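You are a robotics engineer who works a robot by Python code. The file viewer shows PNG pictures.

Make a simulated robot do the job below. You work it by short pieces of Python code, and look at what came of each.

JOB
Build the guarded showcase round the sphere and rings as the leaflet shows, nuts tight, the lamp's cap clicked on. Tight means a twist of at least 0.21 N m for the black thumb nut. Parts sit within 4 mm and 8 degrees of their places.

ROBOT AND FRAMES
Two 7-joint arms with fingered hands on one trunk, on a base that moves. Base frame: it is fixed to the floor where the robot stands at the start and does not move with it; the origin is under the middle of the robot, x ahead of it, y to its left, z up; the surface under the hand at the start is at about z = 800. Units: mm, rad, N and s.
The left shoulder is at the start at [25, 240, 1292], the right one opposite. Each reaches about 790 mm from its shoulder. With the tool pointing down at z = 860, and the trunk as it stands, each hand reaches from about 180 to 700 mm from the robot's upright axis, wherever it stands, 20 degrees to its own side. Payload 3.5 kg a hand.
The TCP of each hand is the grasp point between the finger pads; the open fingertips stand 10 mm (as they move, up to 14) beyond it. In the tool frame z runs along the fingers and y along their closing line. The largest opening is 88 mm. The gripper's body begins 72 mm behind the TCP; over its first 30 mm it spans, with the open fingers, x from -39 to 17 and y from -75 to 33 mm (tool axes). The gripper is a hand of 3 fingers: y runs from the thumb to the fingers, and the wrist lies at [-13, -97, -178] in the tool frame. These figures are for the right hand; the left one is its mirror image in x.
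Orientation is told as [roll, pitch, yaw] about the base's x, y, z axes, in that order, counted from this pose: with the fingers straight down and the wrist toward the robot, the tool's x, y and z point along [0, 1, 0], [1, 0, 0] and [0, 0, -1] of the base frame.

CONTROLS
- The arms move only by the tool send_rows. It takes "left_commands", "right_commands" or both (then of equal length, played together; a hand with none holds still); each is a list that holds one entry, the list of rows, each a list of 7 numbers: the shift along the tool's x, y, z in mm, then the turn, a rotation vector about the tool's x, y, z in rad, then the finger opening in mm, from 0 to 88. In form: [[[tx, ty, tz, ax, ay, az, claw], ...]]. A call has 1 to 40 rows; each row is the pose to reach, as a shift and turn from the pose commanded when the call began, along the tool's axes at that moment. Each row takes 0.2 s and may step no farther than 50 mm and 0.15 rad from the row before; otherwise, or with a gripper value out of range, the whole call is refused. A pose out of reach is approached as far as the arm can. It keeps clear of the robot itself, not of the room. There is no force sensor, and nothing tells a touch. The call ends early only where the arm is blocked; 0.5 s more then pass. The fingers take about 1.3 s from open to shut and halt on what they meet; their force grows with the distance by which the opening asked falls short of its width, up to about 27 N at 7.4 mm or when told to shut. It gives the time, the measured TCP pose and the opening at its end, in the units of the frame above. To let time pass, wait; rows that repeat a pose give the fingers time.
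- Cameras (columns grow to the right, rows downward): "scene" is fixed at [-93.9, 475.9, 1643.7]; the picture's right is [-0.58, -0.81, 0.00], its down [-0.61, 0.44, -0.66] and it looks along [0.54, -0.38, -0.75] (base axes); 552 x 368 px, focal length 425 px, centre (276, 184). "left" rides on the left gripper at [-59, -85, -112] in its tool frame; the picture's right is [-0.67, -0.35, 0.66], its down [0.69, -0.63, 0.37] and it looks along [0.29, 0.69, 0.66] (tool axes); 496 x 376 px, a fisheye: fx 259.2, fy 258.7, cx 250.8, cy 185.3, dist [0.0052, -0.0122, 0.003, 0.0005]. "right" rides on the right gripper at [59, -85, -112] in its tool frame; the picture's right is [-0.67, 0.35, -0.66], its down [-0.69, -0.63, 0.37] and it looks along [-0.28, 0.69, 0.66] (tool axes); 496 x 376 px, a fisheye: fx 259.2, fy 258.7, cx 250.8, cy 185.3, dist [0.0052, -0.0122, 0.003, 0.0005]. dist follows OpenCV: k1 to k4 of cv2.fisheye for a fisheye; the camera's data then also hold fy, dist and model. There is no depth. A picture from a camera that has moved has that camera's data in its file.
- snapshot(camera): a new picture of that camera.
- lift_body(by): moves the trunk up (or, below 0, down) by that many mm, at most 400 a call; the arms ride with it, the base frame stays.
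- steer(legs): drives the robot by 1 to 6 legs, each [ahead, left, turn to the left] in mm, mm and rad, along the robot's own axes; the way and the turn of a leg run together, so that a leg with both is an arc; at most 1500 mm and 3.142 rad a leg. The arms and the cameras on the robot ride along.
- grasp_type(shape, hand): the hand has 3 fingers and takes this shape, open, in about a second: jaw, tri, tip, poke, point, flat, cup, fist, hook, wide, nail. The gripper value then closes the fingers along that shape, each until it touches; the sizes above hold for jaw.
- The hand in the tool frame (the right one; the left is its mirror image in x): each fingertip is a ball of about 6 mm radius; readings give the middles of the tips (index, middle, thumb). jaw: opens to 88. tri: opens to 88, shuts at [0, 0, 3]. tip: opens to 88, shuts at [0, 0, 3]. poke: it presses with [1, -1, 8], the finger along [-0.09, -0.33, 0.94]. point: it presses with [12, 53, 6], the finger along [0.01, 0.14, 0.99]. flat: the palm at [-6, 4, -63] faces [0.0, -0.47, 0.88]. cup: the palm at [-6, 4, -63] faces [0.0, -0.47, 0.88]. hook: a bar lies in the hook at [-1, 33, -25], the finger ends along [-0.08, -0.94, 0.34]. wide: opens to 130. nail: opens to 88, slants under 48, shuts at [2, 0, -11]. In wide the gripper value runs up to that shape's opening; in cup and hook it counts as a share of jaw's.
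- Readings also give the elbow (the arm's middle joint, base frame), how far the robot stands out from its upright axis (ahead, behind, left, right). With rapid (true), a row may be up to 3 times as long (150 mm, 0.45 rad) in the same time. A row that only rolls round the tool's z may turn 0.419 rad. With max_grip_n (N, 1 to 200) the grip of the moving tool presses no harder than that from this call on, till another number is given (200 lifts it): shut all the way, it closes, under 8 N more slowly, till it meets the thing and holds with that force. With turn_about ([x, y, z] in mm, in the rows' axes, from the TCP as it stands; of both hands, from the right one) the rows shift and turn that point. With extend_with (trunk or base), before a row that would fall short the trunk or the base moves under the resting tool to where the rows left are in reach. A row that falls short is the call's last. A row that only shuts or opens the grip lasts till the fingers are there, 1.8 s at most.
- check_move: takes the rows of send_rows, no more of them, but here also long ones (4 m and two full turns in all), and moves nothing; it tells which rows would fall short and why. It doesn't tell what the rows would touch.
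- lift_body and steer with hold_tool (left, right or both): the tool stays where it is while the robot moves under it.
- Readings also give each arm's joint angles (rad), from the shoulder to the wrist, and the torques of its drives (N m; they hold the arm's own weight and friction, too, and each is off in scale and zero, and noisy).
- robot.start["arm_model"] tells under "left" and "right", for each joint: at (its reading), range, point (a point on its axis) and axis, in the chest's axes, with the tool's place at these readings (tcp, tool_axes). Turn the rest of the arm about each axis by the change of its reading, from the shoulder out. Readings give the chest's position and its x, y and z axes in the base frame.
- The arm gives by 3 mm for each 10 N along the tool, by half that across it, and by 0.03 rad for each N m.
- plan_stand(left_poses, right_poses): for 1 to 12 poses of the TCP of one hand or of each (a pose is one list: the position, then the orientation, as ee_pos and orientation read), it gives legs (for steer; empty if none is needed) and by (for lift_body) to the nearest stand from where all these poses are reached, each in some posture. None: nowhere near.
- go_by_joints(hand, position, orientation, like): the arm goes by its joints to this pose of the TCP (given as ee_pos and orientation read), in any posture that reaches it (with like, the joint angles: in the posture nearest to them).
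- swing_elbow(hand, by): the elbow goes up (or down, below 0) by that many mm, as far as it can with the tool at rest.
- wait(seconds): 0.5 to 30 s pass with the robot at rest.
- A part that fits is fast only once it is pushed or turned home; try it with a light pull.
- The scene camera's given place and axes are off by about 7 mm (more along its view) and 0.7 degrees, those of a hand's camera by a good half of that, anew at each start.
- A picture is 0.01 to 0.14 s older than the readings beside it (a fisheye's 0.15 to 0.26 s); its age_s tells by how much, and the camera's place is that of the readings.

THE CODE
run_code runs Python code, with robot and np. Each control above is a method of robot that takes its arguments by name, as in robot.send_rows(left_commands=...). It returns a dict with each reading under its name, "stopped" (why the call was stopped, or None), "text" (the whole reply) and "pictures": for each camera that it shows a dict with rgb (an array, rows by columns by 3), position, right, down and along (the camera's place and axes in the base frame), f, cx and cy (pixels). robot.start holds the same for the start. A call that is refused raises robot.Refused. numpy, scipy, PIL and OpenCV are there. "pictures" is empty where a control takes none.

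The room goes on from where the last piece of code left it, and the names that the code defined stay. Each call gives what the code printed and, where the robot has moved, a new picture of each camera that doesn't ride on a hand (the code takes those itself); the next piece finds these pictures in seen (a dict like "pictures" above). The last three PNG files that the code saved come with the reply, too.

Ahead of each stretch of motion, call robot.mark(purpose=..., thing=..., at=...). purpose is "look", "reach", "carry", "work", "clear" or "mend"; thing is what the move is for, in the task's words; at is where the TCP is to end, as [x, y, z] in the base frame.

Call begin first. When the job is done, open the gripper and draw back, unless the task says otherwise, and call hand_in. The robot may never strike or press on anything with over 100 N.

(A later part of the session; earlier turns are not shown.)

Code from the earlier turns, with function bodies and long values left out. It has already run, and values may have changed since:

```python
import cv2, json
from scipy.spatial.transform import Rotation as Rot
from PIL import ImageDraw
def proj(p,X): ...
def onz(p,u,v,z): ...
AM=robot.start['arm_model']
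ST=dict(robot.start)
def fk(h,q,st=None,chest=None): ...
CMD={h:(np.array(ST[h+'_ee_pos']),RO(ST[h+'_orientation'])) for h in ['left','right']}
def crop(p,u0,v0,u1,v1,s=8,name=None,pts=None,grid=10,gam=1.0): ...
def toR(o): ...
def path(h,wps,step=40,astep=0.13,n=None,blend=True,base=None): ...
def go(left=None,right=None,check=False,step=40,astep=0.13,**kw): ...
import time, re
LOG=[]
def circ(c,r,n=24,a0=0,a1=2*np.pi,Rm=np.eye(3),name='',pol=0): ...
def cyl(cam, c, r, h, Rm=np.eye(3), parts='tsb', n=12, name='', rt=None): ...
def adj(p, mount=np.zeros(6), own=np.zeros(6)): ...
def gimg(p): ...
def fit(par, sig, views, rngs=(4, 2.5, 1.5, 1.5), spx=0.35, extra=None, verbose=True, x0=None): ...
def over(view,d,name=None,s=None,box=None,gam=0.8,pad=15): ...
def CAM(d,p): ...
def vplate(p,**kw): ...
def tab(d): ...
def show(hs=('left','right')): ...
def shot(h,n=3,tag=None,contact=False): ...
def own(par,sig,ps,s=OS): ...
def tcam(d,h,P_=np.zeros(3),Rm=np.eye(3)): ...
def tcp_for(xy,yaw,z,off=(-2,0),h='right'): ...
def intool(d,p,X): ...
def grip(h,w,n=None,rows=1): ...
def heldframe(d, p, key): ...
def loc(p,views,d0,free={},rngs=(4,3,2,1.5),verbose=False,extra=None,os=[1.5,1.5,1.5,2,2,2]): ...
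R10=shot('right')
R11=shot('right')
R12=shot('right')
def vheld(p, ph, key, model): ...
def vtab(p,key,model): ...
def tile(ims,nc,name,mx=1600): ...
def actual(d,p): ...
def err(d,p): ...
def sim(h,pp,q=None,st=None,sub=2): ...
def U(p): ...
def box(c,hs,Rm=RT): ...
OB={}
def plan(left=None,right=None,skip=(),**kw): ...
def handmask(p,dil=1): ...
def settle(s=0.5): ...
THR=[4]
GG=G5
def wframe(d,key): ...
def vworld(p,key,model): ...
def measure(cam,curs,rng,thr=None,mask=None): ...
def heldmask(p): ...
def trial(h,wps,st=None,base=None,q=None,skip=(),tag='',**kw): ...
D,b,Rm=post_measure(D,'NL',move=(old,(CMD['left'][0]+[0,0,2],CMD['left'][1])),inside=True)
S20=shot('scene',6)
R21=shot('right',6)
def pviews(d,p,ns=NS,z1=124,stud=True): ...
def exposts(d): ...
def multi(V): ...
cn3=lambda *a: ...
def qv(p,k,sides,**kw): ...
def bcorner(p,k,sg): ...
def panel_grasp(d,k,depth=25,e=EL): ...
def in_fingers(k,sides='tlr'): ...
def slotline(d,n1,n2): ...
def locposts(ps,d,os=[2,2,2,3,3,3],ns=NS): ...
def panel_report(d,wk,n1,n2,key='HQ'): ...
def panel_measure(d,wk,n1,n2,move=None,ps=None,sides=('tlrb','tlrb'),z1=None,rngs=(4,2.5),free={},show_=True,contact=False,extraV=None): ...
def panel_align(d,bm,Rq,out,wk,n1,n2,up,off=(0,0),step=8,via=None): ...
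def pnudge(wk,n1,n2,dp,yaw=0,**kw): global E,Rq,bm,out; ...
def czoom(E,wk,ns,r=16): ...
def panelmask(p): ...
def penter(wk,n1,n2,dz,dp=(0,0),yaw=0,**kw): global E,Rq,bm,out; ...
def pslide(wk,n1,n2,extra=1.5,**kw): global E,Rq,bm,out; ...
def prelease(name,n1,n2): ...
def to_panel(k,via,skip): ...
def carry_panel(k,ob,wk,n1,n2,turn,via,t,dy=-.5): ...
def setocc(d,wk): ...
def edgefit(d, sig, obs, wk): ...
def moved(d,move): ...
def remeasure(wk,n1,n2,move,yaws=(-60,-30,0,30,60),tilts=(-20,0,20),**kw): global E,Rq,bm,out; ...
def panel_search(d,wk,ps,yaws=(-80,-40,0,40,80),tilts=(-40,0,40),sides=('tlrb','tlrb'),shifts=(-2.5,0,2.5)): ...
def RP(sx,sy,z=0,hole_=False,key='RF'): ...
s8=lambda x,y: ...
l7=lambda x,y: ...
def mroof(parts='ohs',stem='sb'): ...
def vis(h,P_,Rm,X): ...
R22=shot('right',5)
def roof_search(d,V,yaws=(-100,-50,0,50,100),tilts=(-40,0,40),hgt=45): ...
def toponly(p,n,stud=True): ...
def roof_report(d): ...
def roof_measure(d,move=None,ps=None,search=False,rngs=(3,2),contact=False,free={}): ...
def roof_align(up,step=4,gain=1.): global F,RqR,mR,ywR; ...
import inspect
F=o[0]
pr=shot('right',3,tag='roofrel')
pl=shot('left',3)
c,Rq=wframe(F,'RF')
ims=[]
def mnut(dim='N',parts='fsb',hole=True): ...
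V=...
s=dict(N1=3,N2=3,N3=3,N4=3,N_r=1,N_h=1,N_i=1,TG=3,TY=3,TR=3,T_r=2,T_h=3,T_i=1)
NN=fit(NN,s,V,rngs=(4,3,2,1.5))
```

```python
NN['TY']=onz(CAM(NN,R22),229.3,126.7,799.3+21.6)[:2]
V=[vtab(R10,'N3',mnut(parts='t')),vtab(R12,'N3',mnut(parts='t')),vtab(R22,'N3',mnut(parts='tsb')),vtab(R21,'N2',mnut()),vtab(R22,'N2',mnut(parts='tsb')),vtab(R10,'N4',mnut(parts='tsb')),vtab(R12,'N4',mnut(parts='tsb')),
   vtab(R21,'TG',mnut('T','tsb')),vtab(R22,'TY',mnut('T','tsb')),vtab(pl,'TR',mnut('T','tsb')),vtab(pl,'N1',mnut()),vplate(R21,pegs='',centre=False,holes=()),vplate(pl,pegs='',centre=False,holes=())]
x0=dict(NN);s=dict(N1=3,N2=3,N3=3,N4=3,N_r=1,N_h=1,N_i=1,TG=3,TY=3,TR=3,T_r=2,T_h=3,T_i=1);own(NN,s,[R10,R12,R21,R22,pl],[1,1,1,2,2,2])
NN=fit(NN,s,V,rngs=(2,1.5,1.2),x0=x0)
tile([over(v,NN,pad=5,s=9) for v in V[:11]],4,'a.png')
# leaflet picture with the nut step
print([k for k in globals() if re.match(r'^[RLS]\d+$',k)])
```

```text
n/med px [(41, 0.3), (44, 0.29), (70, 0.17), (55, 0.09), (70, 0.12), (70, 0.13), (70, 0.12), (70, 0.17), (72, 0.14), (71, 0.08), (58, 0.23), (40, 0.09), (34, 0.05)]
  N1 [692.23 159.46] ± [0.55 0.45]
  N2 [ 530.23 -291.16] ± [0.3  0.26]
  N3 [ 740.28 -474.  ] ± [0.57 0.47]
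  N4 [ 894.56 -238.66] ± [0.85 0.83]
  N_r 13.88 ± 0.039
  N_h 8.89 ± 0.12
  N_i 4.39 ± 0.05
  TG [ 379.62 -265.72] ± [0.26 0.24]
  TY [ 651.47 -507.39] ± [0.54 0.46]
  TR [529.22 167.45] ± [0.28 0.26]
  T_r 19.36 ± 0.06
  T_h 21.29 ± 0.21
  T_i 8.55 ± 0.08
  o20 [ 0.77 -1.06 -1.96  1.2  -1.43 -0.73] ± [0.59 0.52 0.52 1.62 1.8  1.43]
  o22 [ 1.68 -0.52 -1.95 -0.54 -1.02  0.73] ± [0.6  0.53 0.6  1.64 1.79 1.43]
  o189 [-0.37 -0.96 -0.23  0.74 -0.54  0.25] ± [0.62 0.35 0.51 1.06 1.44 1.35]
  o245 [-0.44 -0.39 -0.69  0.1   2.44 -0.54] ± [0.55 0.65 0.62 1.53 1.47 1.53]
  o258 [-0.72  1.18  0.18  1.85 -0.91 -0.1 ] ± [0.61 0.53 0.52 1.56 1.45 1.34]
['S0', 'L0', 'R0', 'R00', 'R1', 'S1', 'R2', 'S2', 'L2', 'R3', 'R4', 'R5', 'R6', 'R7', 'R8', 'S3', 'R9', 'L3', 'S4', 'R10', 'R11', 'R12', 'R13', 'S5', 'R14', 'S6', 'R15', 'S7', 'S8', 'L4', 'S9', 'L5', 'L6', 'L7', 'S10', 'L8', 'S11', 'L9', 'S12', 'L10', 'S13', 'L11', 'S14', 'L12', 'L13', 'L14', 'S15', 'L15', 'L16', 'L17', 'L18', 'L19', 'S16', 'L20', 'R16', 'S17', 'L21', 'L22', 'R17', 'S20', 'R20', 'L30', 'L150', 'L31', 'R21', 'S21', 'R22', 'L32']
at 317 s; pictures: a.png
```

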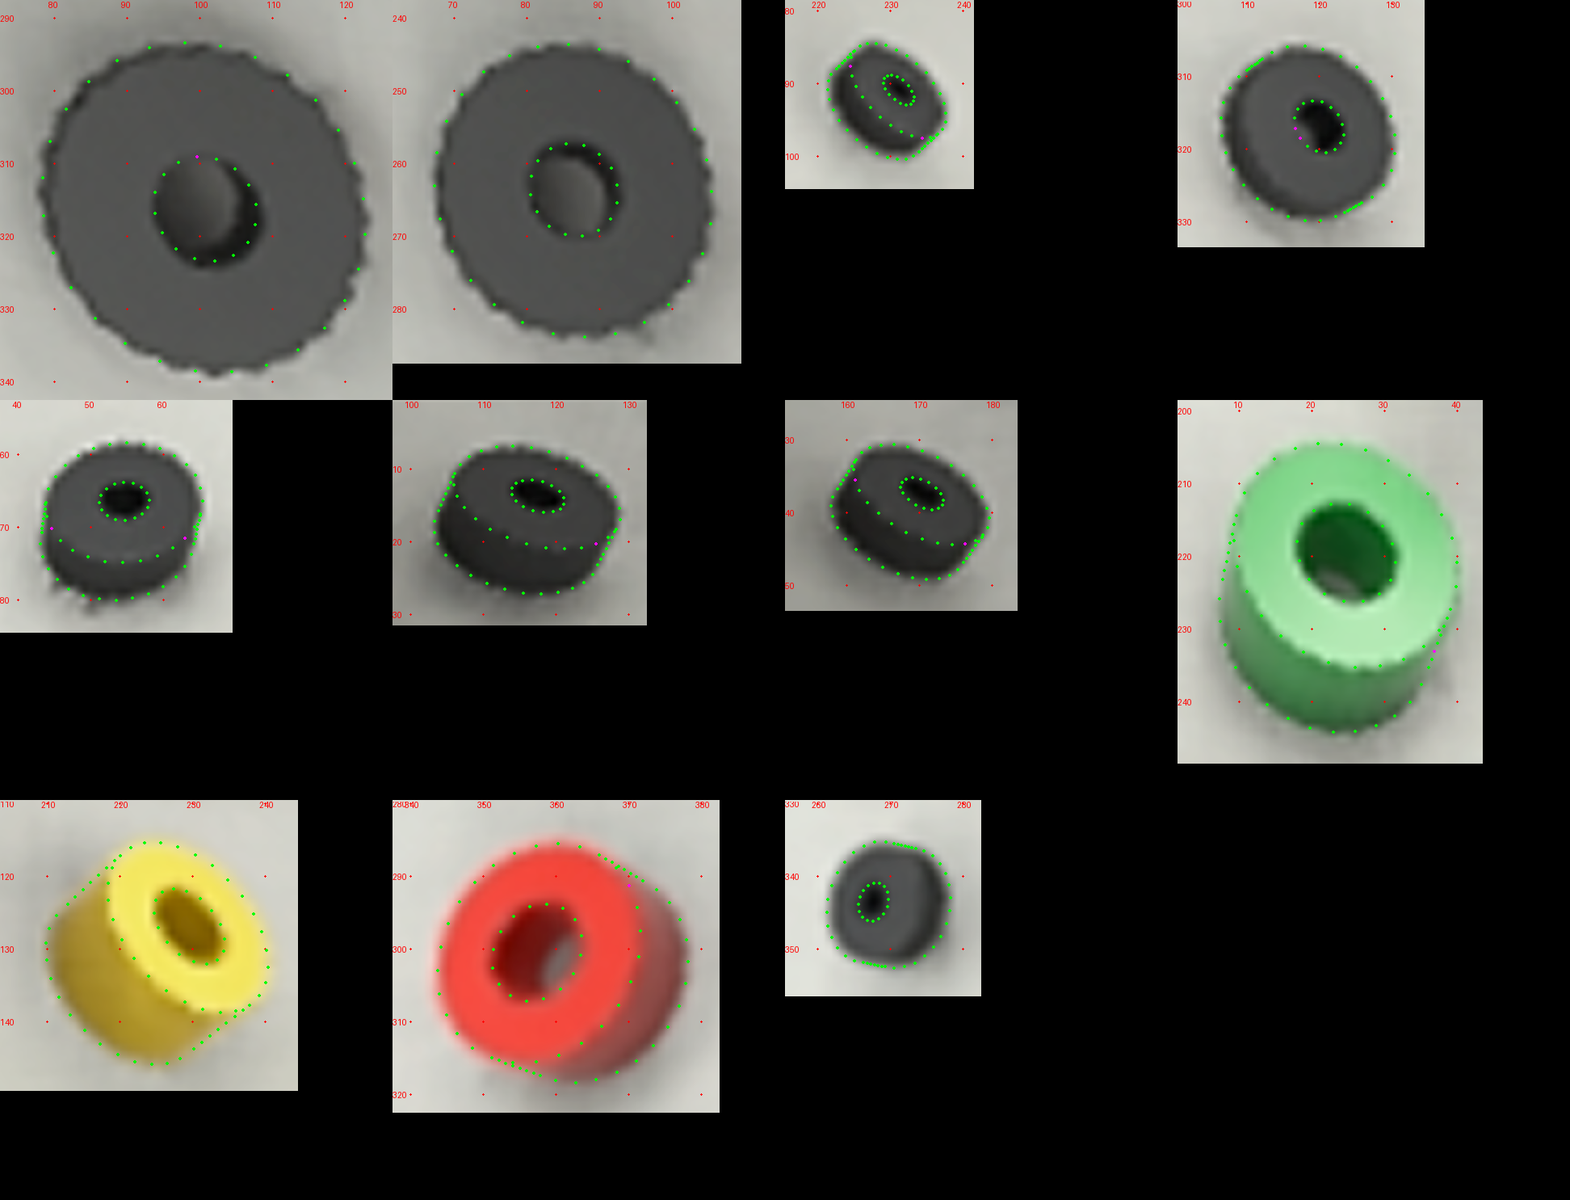

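```python
seenw={}
for p in (LOG.values() if isinstance(LOG,dict) else LOG):
    if 'st' in p:
        for h in('left','right'):
            seenw[(h,round(p['st'][h+'_width']))]=p['st'][h+'_fingertips']
for k in sorted(seenw):
    if k[1]<62:print(k,seenw[k])
```

```text
('left', 0) [[-5.7, 2.4, 2.8], [9.1, 4.5, 2.9], [0.4, -7.9, 2.9]]
('left', 9) [[-4.7, 8.7, 3.1], [8.2, 8.6, 4.1], [-2.2, -14.8, 1.3]]
('left', 10) [[-4.4, 8.6, 1.6], [5.7, 10.0, 3.5], [0.2, -14.5, 1.8]]
('left', 11) [[-4.6, 9.8, 3.7], [10.0, 9.7, 4.0], [-0.4, -16.1, 2.9]]
('left', 12) [[-3.9, 9.7, 2.2], [9.8, 11.3, 4.3], [-0.7, -15.2, 1.8]]
('left', 13) [[-3.9, 9.7, 2.2], [9.6, 10.3, 3.4], [-0.1, -14.6, 2.3]]
('left', 14) [[-4.0, 11.0, 2.5], [10.0, 12.7, 3.0], [-0.9, -16.1, 2.2]]
('left', 15) [[-5.7, 9.8, 1.8], [9.7, 13.0, 2.9], [0.3, -16.6, 1.8]]
('left', 16) [[-5.7, 9.8, 1.8], [9.7, 13.0, 2.9], [0.5, -14.3, 2.0]]
('left', 17) [[-4.8, 11.5, 3.0], [9.3, 12.0, 3.4], [-1.8, -15.9, 1.9]]
('left', 18) [[-5.1, 10.8, 3.1], [8.2, 14.6, 2.5], [-0.7, -15.6, 2.2]]
('left', 19) [[-5.4, 13.7, 2.9], [8.2, 14.9, 2.7], [0.5, -18.5, 2.4]]
('left', 20) [[-4.2, 12.4, 1.6], [9.6, 14.3, 3.0], [1.2, -17.1, 2.1]]
('left', 24) [[-5.1, 19.4, 4.0], [9.4, 19.3, 4.3], [-0.1, -19.0, 2.7]]
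('left', 25) [[-5.2, 18.7, 2.9], [9.1, 19.2, 4.3], [0.6, -18.8, 2.4]]
('left', 30) [[-5.3, 20.3, 3.2], [9.1, 20.1, 3.6], [0.2, -20.9, 1.9]]
('left', 33) [[-5.5, 23.8, 4.1], [9.6, 23.5, 3.5], [-1.1, -26.2, 3.0]]
('left', 38) [[-5.7, 24.3, 4.1], [8.6, 25.4, 3.7], [0.7, -25.8, 2.0]]
('left', 42) [[-5.0, 27.6, 2.7], [10.5, 26.9, 3.2], [-1.5, -28.3, 3.2]]
('left', 43) [[-4.5, 27.2, 2.4], [9.1, 28.0, 3.4], [0.3, -28.9, 2.8]]
('left', 44) [[-5.6, 27.8, 2.9], [10.4, 27.9, 3.8], [-0.2, -28.9, 2.5]]
('left', 45) [[-6.1, 28.3, 4.0], [9.8, 28.4, 2.3], [-0.1, -29.2, 1.7]]
('left', 46) [[-5.9, 28.9, 2.9], [9.3, 28.6, 3.0], [0.4, -29.8, 2.3]]
('right', 11) [[4.7, 8.8, 3.2], [-10.1, 8.6, 3.5], [0.7, -11.6, 1.2]]
('right', 25) [[4.8, 17.3, 3.3], [-9.2, 18.5, 3.2], [0.5, -22.2, 2.7]]
('right', 26) [[4.8, 17.3, 3.3], [-9.2, 18.5, 3.2], [0.7, -22.5, 3.5]]
('right', 33) [[4.6, 22.0, 3.8], [-9.1, 22.9, 2.5], [0.1, -24.8, 2.6]]
('right', 35) [[5.1, 23.4, 2.6], [-8.5, 24.6, 3.1], [0.5, -26.6, 3.3]]
('right', 36) [[4.4, 25.3, 4.1], [-8.8, 25.0, 3.1], [1.2, -25.5, 3.1]]
('right', 38) [[4.8, 26.2, 2.5], [-9.9, 25.5, 2.8], [0.5, -24.9, 2.2]]
('right', 44) [[4.7, 28.2, 3.2], [-8.5, 27.9, 3.2], [-0.7, -29.2, 2.1]]
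('right', 47) [[4.5, 29.0, 3.0], [-8.8, 28.9, 2.9], [-0.4, -29.4, 3.3]]
('right', 54) [[5.0, 31.7, 3.7], [-8.9, 32.3, 2.5], [0.2, -32.7, 3.8]]
at 317 s; pictures: none, as the robot has not moved
```

```python
def yawrange(h,X,st=None,q=None,y0=None,base=None,tol=1.0,mg=0.04,verbose=True):
    st=st or ST;q=np.array(st[h+'_joint angles'] if q is None else q);lo,hi=np.array(AM[h]['range']).T
    if base is None:
        p,Rm,_=fk(h,q,st);base=(p,Rm)
    pp=path(h,[(X,y0)],base=base);q0=sim(h,pp,q,st)[-1][0];res=[]
    for sg in(1,-1):
        qq=q0.copy();last=None;why=''
        for k in range(0,60):
            y=y0+sg*k*0.08;(qq,pts),=sim(h,[(X,toR(y),0)],qq,st);pf,Rf,_=fk(h,qq,st)
            e=np.linalg.norm(pf-X)+100*Rot.from_matrix(toR(y)@Rf.T).magnitude();sw=np.linalg.norm(pts[5]-pts[1]);m=np.minimum(qq-lo,hi-qq)
            if e>tol:why='err';break
            if m.min()<mg:why='q%d'%(m.argmin()+1);break
            if sw>580 or sw<285:why='sw%d'%sw;break
            last=(round(y,2),np.round(qq,2),np.round(pts[3]))
        res.append((last,why))
    if verbose:
        for l,w in res:print('   ',w,l)
    return res
for n in('NR','FR','NL','FL'):
    print('right',n);yawrange('right',F['T'+n]+[0,0,16],y0=0.9)
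for n in('NL','FL','NR','FR'):
    print('left',n);yawrange('left',F['T'+n]+[0,0,16],y0=-0.9)
```

```text
right NR
    q6 (4.98, array([ 1.21,  0.55, -1.49,  1.98,  2.37, -2.81, -1.99]), array([ 344., -345., 1211.]))
    sw284 (0.82, array([ 0.59,  1.01, -0.97,  2.32,  1.  , -1.24,  0.95]), array([ 211., -507., 1157.]))
right FR
    q6 (3.94, array([ 1.27,  0.26, -1.2 ,  0.83,  2.57, -2.82, -1.83]), array([ 349., -255., 1209.]))
    q6 (-1.42, array([ 0.67, -0.29, -0.1 ,  1.33,  0.41, -2.82,  2.8 ]), array([ 222., -167., 1071.]))
right NL
    q6 (4.82, array([ 1.37, -0.12, -1.44,  1.21,  2.53, -2.82, -1.91]), array([ 313., -142., 1208.]))
    q2 (-0.54, array([ 0.38, -0.34, -0.9 ,  1.64,  0.6 , -2.81,  2.57]), array([ 140., -155., 1035.]))
right FL
    sw585 (2.26, array([ 1.27,  0.02, -0.95,  0.58,  2.21, -1.71, -1.05]), array([ 332., -190., 1201.]))
    q2 (-0.94, array([ 1.05, -0.35, -0.65,  0.83,  0.8 , -2.48,  2.81]), array([ 259., -115., 1146.]))
left NL
    sw284 (-0.66, array([ 0.93,  0.94, -1.36,  2.32,  0.85, -1.27,  1.39]), array([ 234.,  395., 1196.]))
     (-5.62, array([ 1.14,  0.52, -1.51,  2.16,  1.8 , -2.67, -2.73]), array([ 305.,  276., 1188.]))
left FL
    err (0.78, array([ 1.28,  0.52, -1.47,  1.68,  1.51, -2.12,  2.92]), array([ 322.,  264., 1228.]))
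    q7 (-5.14, array([ 1.05,  0.34, -1.12,  1.5 ,  1.78, -2.78, -2.85]), array([ 300.,  232., 1156.]))
left NR
    q7 (0.3, array([ 1.09, -0.04, -1.34,  1.6 ,  1.37, -2.48,  2.86]), array([ 284.,  115., 1141.]))
    sw580 (-3.38, array([ 1.45, -0.23, -1.4 ,  0.6 ,  2.69, -2.24, -1.53]), array([ 289.,   38., 1223.]))
left FR
    q2 (0.94, array([ 1.55, -0.29, -1.61,  0.57,  1.74, -1.93,  2.75]), array([ 281.,   18., 1239.]))
    sw580 (-1.86, array([ 1.34,  0.07, -1.26,  0.67,  2.32, -1.31, -0.91]), array([ 322.,  128., 1216.]))
at 317 s; pictures: none, as the robot has not moved
```

```python
yN=1.1;tN=tcp_for(NN['N2'],yN,809,off=(-2,-1))
p0,Rq=CMD['right']
wps=[(p0+[0,0,56],Rq,44,30),([470,-190,1062],1.35,44),([515,-275,1000],yN+0.05,44),(tN+[0,0,110],yN,44),(tN+[0,0,42],yN,44,30)]
ok,m=plan(right=wps)
if ok and m>8:
    robot.mark(purpose='reach',thing='black thumb nut',at=list(map(float,tN)))
    go(right=wps);settle();R30=shot('right',4);handmask(R30)
    d=loc(R30,[vtab(R30,'N2',mnut(parts='tsb')),vplate(R30,pegs='',centre=False,holes=())],NN,free=dict(N2=2),verbose=True)
    print('err',err(d,R30),'nut in tool',intool(d,R30,np.r_[d['N2'],tab(d)]))
    tile([crop(R30,0,0,496,376,2,grid=0),over(vtab(R30,'N2',mnut(parts='tsb')),d,s=10)],2,'a.png')
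```

```text
14 rows: every row is in reach
  right elbow z min 1132 end [ 240.61 -462.66 1131.89] q [ 0.65  0.82 -0.85  1.16  1.9  -0.94 -0.75] | clear {'stem': (27, 'knuckle', 0)}
t 321.4
right cmd [ 528.9  -289.36  851.  ] [0.  0.  1.1] read-cmd [ 0.9  -0.94 -0.4 ] [-3.  1.  1.] fk-cmd [ 0.48 -1.48  1.36] w 43.6 
   elb [238.9, -465.2, 1131.1] q [0.644, 0.824, -0.843, 1.171, 1.897, -0.949, -0.742] tau [10.47, 7.41, 4.81, 2.19, 0.15, 0.19, 0.14]
n/med px [(58, 0.19), (23, 0.06)]
  N2 [ 531.36 -290.99] ± [0.35 0.41]
  o259 [ 1.21  0.88 -1.3   0.43  0.86 -1.61] ± [0.58 0.67 0.52 1.83 1.52 1.48]
err [ 2.08  0.32 -1.6 ] nut in tool [-1.29 -1.5  50.08]
at 322 s; pictures: scene, a.png
```

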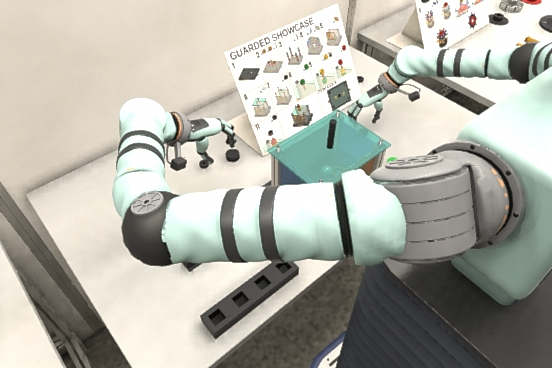

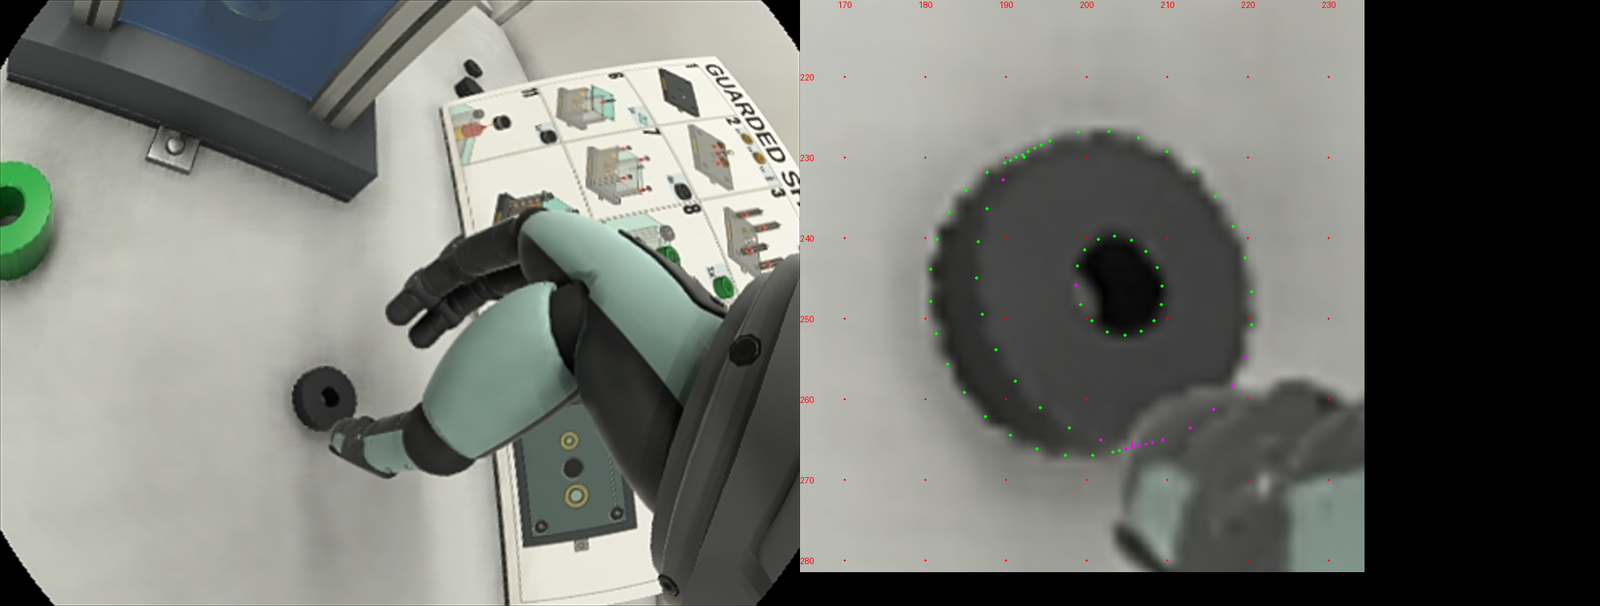

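```python
p0,Rq=CMD['right']
t=p0+Rq@[0.6,-0.5,40.6]
go(right=[(t+[0,0,8],Rq,39,20),(t,Rq,38,6)])
grip('right',0,8);settle()
R31=shot('right',4);handmask(R31);show(['right'])
d=dict(NN);d['HN']=np.array([-2,-1,9.5]);d['HN_a']=np.zeros(2)
d=fit(d,dict(HN=[2,2,1],HN_a=40),[vheld(R31,R31,'HN',mnut(parts='tsb'))],rngs=(4,2.5,1.5))
tile([crop(R31,0,0,496,376,2,grid=0),over(vheld(R31,R31,'HN',mnut(parts='tsb')),d,s=10)],2,'a.png')
```

```text
t 323.0
right cmd [ 528.13 -289.53  810.4 ] [0.  0.  1.1] read-cmd [-0.73 -0.17 -1.3 ] [-3.  1.  1.] fk-cmd [-1.49  0.12  1.47] w 38.6 
   elb [238.1, -441.6, 1110.9] q [0.621, 0.724, -0.82, 1.016, 1.908, -0.929, -0.883] tau [10.33, 8.07, 3.5, 2.27, 0.16, 0.24, 0.13]
grip right 23.2 [[5.1, 14.3, 3.0], [-8.9, 16.3, 3.0], [-0.4, -20.4, 1.5]]
t 324.8
right cmd [ 528.13 -289.53  810.4 ] [0.  0.  1.1] read-cmd [-0.63  0.03 -1.2 ] [-3.  1.  1.] fk-cmd [-0.94 -0.25  2.12] w 21.1 
   elb [242.3, -443.6, 1111.2] q [0.621, 0.726, -0.82, 1.018, 1.908, -0.927, -0.881] tau [10.5, 7.56, 3.6, 2.44, 0.13, 0.18, 0.14]
n/med px [(35, 0.2)]
  HN [-3.37 -1.12  8.5 ] ± [0.27 0.51 0.61]
  HN_a [ 13.71 -11.09] ± [17.65 11.99]
at 325 s; pictures: scene, a.png
```

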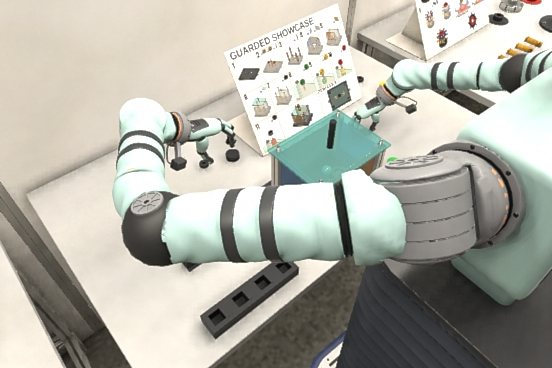

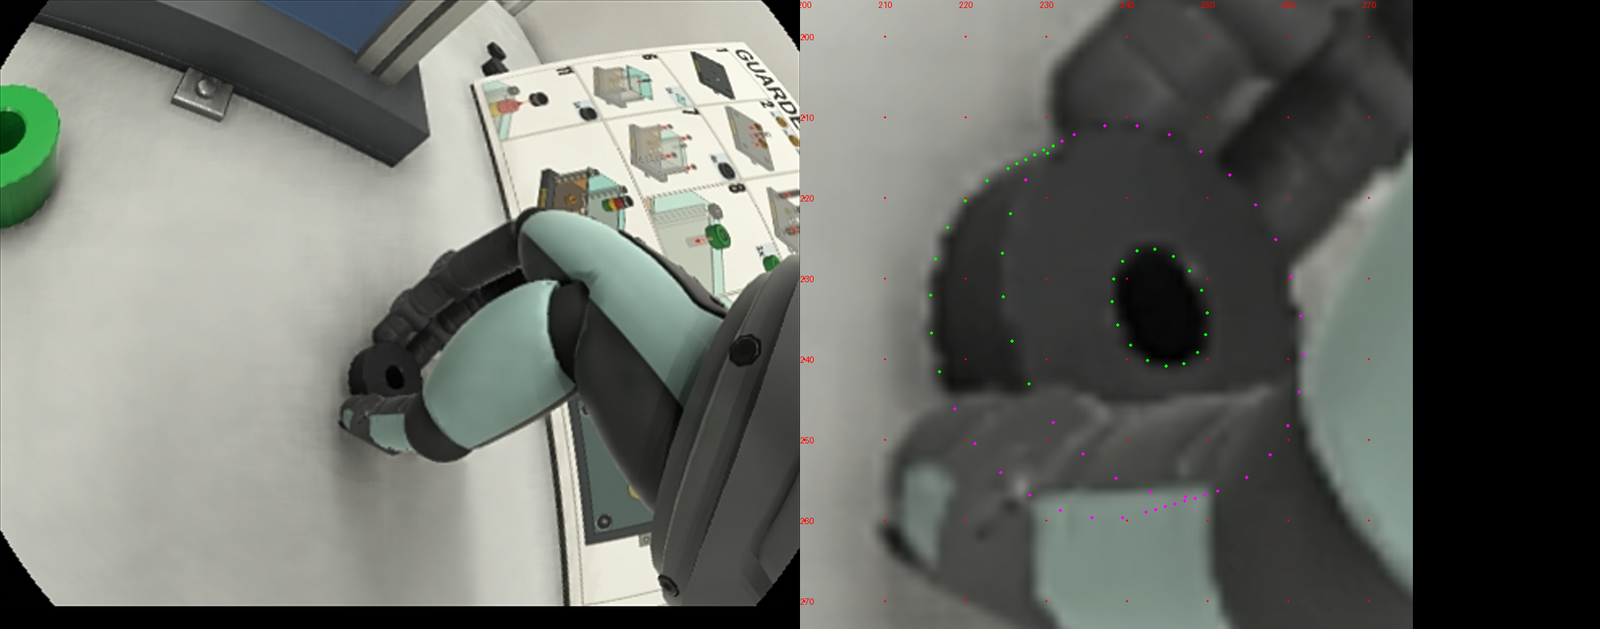

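```python
NN['HN']=d['HN'];NN['HN_a']=d['HN_a']*0
p0,Rq=CMD['right'];yS=3.1
tS=F['TNL']+[0,0,19.8+8]-toR(yS)@NN['HN']
wps=[(p0+[0,0,16],Rq,0,8),(p0+[-4,4,110],Rq,0),([505,-250,1010],1.35,0),([430,-120,1075],2.0,0),([365,0,1065],2.75,0),(tS+[0,0,30],yS,0),(tS,yS,0,15)]
print(tS)
ok,m=plan(right=wps,skip=('table',))
qe,_=trial('right',wps+[(tS-[0,0,20],yS,0)]+[(tS-[0,0,20],y,0) for y in(2.4,1.6,0.8,0.0)],skip=('table',))
print(vis('left',*CMD['left'],np.array([tS+[0,0,-4],F['TNL']+[0,0,12]])))
```

```text
[338.57  41.06 994.76]
24 rows: every row is in reach
  right elbow z min 1112 end [ 337.88 -219.84 1191.63] q [ 1.24  0.13 -1.19  1.21  2.5  -2.07 -1.06] | clear {}
 48 rows; max err 0.5 at 7 sw 362 541 margins [1.67 0.35 1.37 0.5  0.29 0.4  0.92] maxstep 0.19
  right elbow z min 1030 end [ 192.82 -226.71 1029.58] q [ 0.51 -0.05 -1.02  1.88  0.72 -2.46  2.09] | clear {'stem': (26, 'cam', 24), 'postNL': (37, 'thumbroot', 26), 'studNL': (40, 'knuckle', 38)}
(array([47., 62.]), array([[368.98,  50.84],
       [379.53,  65.86]]))
at 325 s; pictures: scene
```

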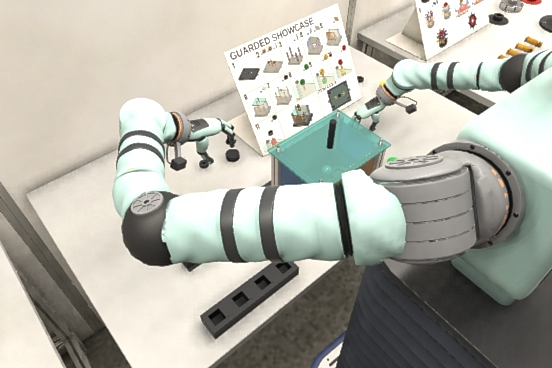

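```python
robot.mark(purpose='carry',thing='black thumb nut',at=list(map(float,tS-[0,0,20])))
go(right=wps);settle()
pr=shot('right',5);pl=shot('left',5);handmask(pl);heldmask(pr)
uv=proj(CAM(NN,pl),tS-[0,0,10]);uv2=proj(CAM(NN,pr),tS-[0,0,12])
tile([crop(pr,0,0,496,376,2,grid=0),crop(pl,0,0,496,376,2,grid=0)],2,'a.png',mx=1984)
tile([crop(pr,uv2[0]-50,uv2[1]-50,uv2[0]+50,uv2[1]+50,8,gam=.7),crop(pl,uv[0]-40,uv[1]-40,uv[0]+40,uv[1]+40,10,gam=.7)],2,'b.png')
```

```text
t 330.9
right cmd [338.57  41.06 994.76] [0.  0.  3.1] read-cmd [-0.37 -1.16 -0.96] [-0. -1. -1.] fk-cmd [-1.27  0.75  2.08] w 20.3 
   elb [336.0, -222.9, 1190.9] q [1.241, 0.14, -1.192, 1.234, 2.496, -2.058, -1.051] tau [12.62, 2.45, 4.98, 1.82, 0.36, 0.15, 0.1]
at 331 s; pictures: scene, a.png, b.png
```

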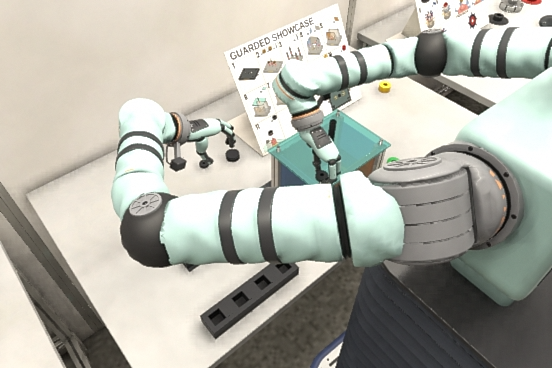

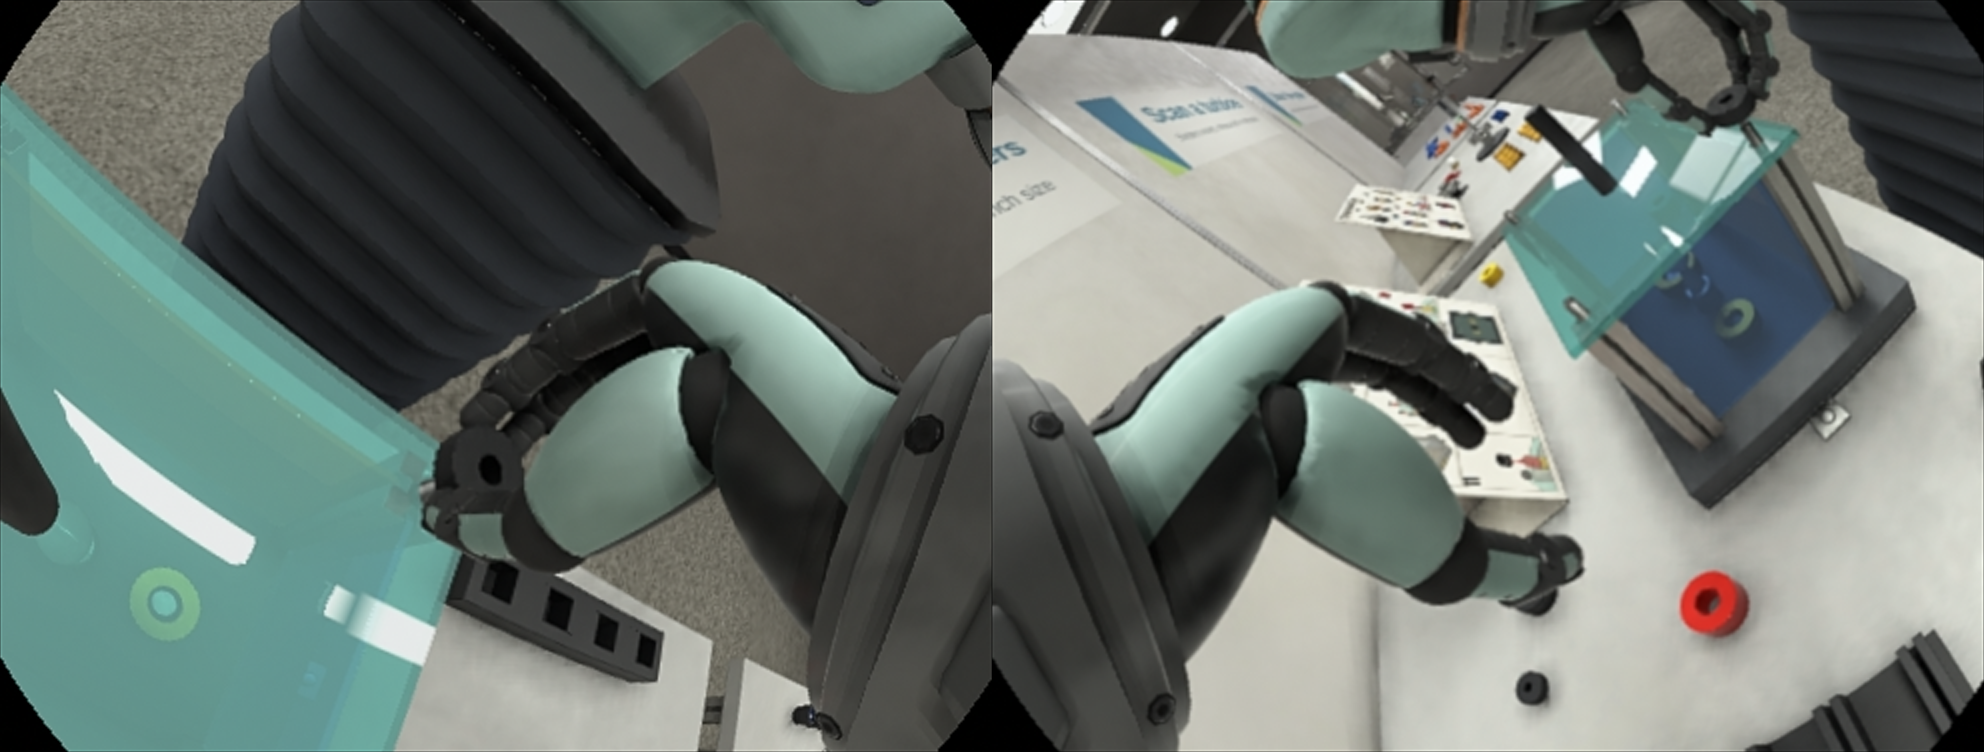

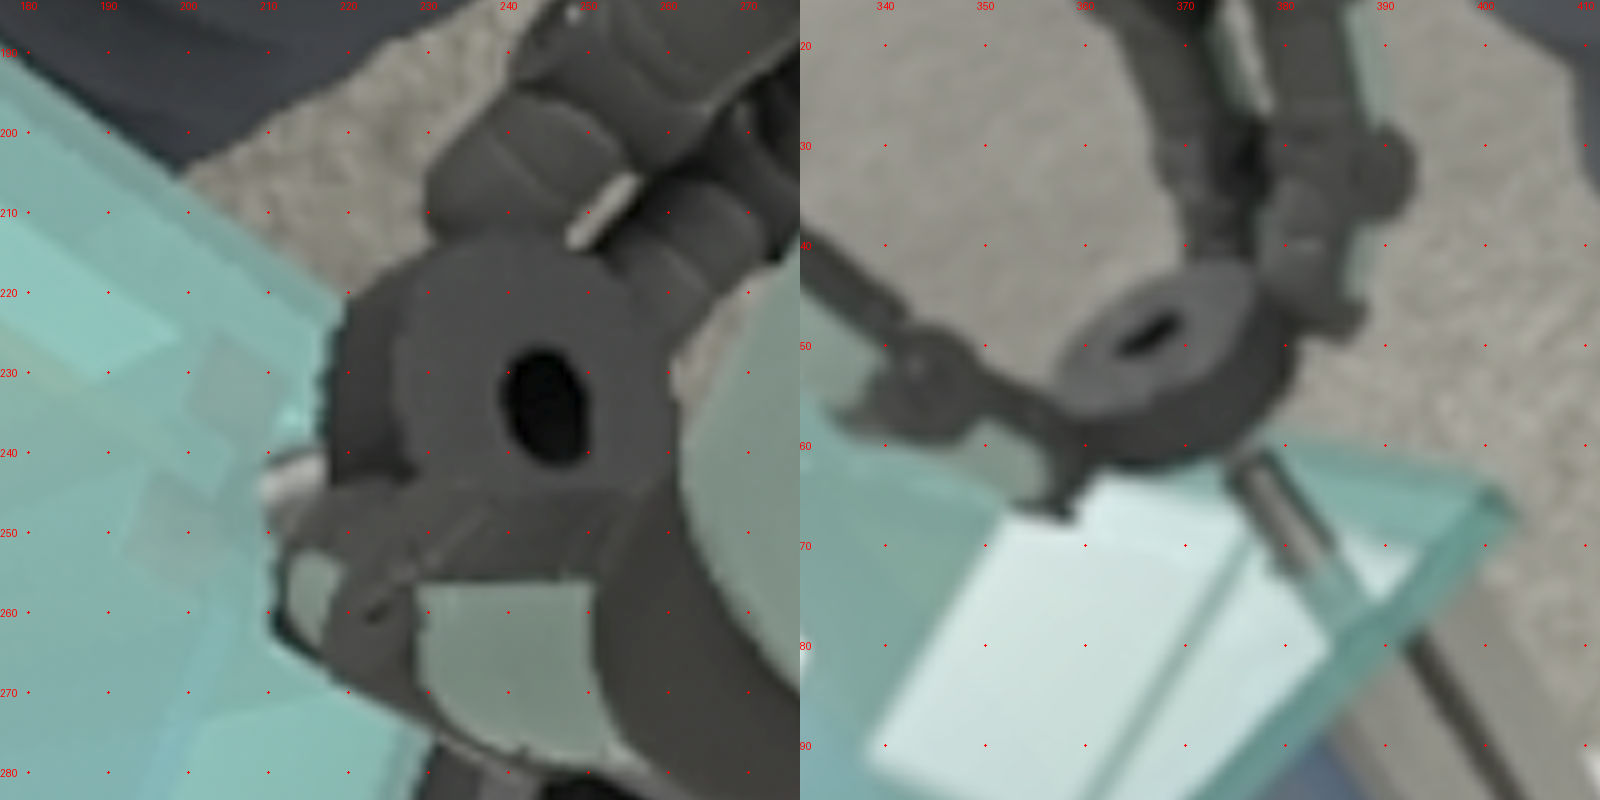

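```python
def own_(cs,k):
    for c_ in cs:c_.own=k
    return cs
def vstud(p,n,z0=6.5,tip=True):
    def m(d,cam,c,Rm):return own_(cyl(cam,c+Rm[:,2]*z0,3.85,19.3-z0,Rm,parts='fs' if tip else 's',n=12),'post'+n)
    return vworld(p,'T'+n,m)
def maskcyl(p,d,c,r,h,Rm=np.eye(3),dil=1):
    cam=CAM(d,p);t=np.linspace(0,2*np.pi,24);X=np.c_[np.cos(t),np.sin(t),0*t]*r;X=np.vstack([X,X+[0,0,h]])@Rm.T+c
    m=np.zeros(p['rgb'].shape[:2],np.uint8);cv2.fillConvexPoly(m,cv2.convexHull(np.round(proj(cam,X)).astype(np.int32)),1)
    return cv2.dilate(m,np.ones((2*dil+1,)*2,np.uint8))>0
def otherhand(p,ph,d,dil=0,rad=6.5):
    # mask, in picture p, of the fingers of the hand whose own picture is ph; also the mask of those nearer than the grasp point
    cam=CAM(d,p);P_,Rm=actual(d,ph);sx=1 if ph['h']=='right' else -1;al=np.zeros(p['rgb'].shape[:2],np.uint8);fr=al.copy();tp=np.array(ph['tips'])
    dc=np.linalg.norm(P_+Rm@[-2*sx,-1,3]-cam['position'])
    chains=[[tp[0],tp[0]+[2*sx,12,-16],[10*sx,tp[0][1]*.4+30,-42],[6*sx,20,-68]],[tp[1],tp[1]+[-1*sx,12,-16],[-11*sx,tp[1][1]*.4+30,-42],[-9*sx,20,-68]],[tp[2],tp[2]+[0,-14,-14],[0,tp[2][1]*.4-38,-40],[0,-42,-62]]]
    for ch in chains:
        ch=np.array(ch,float)
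        for k in range(3):
            for a in np.linspace(0,1,8):
                X=P_+Rm@(ch[k]+(ch[k+1]-ch[k])*a);dd=np.linalg.norm(X-cam['position']);uv=proj(cam,X);rr=cam['f']*(rad+2.5*(k+a))/dd+dil
                if np.all(np.abs(uv)<2000):
                    cv2.circle(al,tuple(np.round(uv).astype(int).tolist()),int(round(rr)),1,-1)
                    if dd<dc+3:cv2.circle(fr,tuple(np.round(uv).astype(int).tolist()),int(round(rr)),1,-1)
    return al>0,fr>0
def masked(view,m):
    # the same view with a mask of its own
    def v(d):
        cam,cs=view(d);key=('m',cam['id'],id(m))
        LOG[key]=dict(mask=m);cam=dict(cam);cam['_mk']=key;return cam,cs
    return v
print(type(LOG));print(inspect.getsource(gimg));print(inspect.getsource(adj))
```

```text
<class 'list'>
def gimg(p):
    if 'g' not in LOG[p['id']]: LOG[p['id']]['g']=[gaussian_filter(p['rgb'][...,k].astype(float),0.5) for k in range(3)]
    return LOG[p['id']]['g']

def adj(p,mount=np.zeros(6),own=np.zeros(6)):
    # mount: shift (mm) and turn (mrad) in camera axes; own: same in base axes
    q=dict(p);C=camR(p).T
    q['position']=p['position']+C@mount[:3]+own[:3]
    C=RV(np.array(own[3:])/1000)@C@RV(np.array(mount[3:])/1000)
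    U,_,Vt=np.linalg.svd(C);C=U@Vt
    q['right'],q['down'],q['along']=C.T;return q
at 331 s; pictures: none, as the robot has not moved
```

```python
_measure3=measure
def measure(cam,curs,rng,thr=None,mask=None):
    if '_mask' in cam:mask=cam['_mask'] if mask is None else (mask|cam['_mask'])
    return _measure3(cam,curs,rng,thr,mask)
def masked(view,m):
    def v(d):
        cam,cs=view(d);cam=dict(cam);cam['_mask']=m;return cam,cs
    return v
def heldmask2(p):
    # thumb and palm only
    heldmask(p);m=p['mask'].copy();cam=tcam(GG,p['h']);tp=np.array(p['tips'])
    k=np.zeros(m.shape,np.uint8)
    for t in tp[:2]:
        uv=proj(cam,t);cv2.circle(k,tuple(np.round(uv).astype(int).tolist()),16,1,-1)
    return m
def caseloc(p,d,m,ns,plate_=True,os=[2,2,2,3,3,3],near=None):
    # views that place picture p relative to the case
    V=[masked(vworld(p,'RF',mroof('os','sb')),m)]
    V+=[masked(vstud(p,n),m) for n in ns]
    if plate_:V+=[masked(v,m) for v in pviews(d,p,plate_,stud=False)]+[masked(vplate(p,pegs='',centre=False,holes=()),m)]
    if near:V+=[masked(toponly(p,n,stud=False),m) for n in near]
    return V
def part_measure(h,d,target,dim='N',key='HN',ps=None,contact=False,eye=True,ns=(),ens=(),eposts=(),near=(),rngs=(3,2,1.5),show_=True,hole=True,free={},eparts='tsb',oparts='tsb'):
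    o='left' if h=='right' else 'right'
    if ps is None:
        ps=[shot(h,5,contact=contact)]+([shot(o,5)] if eye else [])
    ph=ps[0];d=dict(d);d['_c']=np.array(d['RF']);THR[0]=3
    heldmask(ph);mh=ph['mask'].copy();handmask(ph);mall=ph['mask'].copy();LOG[ph['id']]['mask']=np.zeros_like(mh)
    for p in ps:d['o%d'%p['id']]=np.zeros(6)
    d=fit(d,{key:[2,2,1],key+'_a':30},[masked(vheld(ph,ph,key,mnut(dim,oparts,hole)),mh)],rngs=rngs,verbose=False)
    c,Rq=heldframe(d,ph,key);mn=maskcyl(ph,d,c,d[dim+'_r'],d[dim+'_h'],Rq)
    V=caseloc(ph,d,mall|mn,ns,(),near=near);d=loc(ph,V,d,os=[2,2,2,3,3,3],rngs=(4,2.5,1.5))
    Vn=[masked(vheld(ph,ph,key,mnut(dim,oparts,hole)),mh)];Ve=[]
    if len(ps)>1:
        pe=ps[1];handmask(pe);al,fr=otherhand(pe,ph,d);c,Rq=heldframe(d,ph,key);me=maskcyl(pe,d,c,d[dim+'_r'],d[dim+'_h'],Rq)
        Ve=caseloc(pe,d,al|me,ens,eposts);d=loc(pe,Ve,d,os=[2,2,2,3,3,3],rngs=(4,2.5,1.5));al,fr=otherhand(pe,ph,d)
        Vn.append(masked(vheld(pe,ph,key,mnut(dim,eparts,hole)),fr))
    x0=dict(d);s={key:[2,2,1.5],key+'_a':40,**free};own(d,s,ps,[2,2,2,3,3,3])
    d=fit(d,s,V+Ve+Vn,rngs=(2,1.5,1.2),x0=x0,verbose=False);THR[0]=4
    c,Rq=heldframe(d,ph,key);tg=np.array(target(d) if callable(target) else target)
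    print('err',np.round(err(d,ph),2),'in tool',np.round(d[key],2),np.round(d[key+'_a']),'| bottom - target',np.round(c-tg,2),'tilt',np.round(Rq[:2,2]*1000),{k:np.round(d[k],2) for k in free})
    if show_:
        ims=[]
        for p,vv in zip(ps,(V+Vn[:1],Ve+Vn[1:])):
            cam=CAM(d,p);uv=proj(cam,c);hs=259*(d[dim+'_r']*2+6)/np.linalg.norm(cam['position']-c);ims.append(overs(vv,d,(uv[0]-hs,uv[1]-hs,uv[0]+hs,uv[1]+hs),400/hs))
        tile(ims,2,'b.png');tile([overs(vv,d,(0,0,496,376),2) for vv in(V+Vn[:1],Ve+Vn[1:]) if vv],2,'a.png',mx=1984)
    d['_ps']=ps;return d,c,Rq
def overs(V,d,box,s,gam=.7):
    u0,v0,u1,v1=map(int,box);im=None
    for view in V:
        cam,cs=view(d)
        if im is None:im=crop(cam,u0,v0,u1,v1,s,grid=0 if s<4 else 10,gam=gam);dr=ImageDraw.Draw(im)
        uv=proj(cam,np.vstack([c.X for c in cs]));M=measure(cam,cs,1.5,mask=LOG[cam['id']].get('mask'))
        for (u,v),ok in zip(uv,M['ok']):
            x,y=(u-u0+.5)*s,(v-v0+.5)*s;dr.ellipse([x-1.5,y-1.5,x+1.5,y+1.5],fill=(255,255,0) if ok else (255,0,255))
    return im
def studtip(n):
    def f(d):
        c,Rq=wframe(d,'T'+n);return c+Rq[:,2]*19.8
    return f
d,c,Rq=part_measure('right',NN,studtip('NL'),ps=[pr,pl],ns=('NL',),near=('NL',),ens=('NL','FL','FR','NR'),eposts=('NL','FL'))
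```

```text
err [-0.94 -0.81 -0.25] in tool [-3.16 -2.18  7.43] [25. 30.] | bottom - target [ 0.13 -0.96  8.85] tilt [-28.  26.] {}
at 331 s; pictures: b.png, a.png
```

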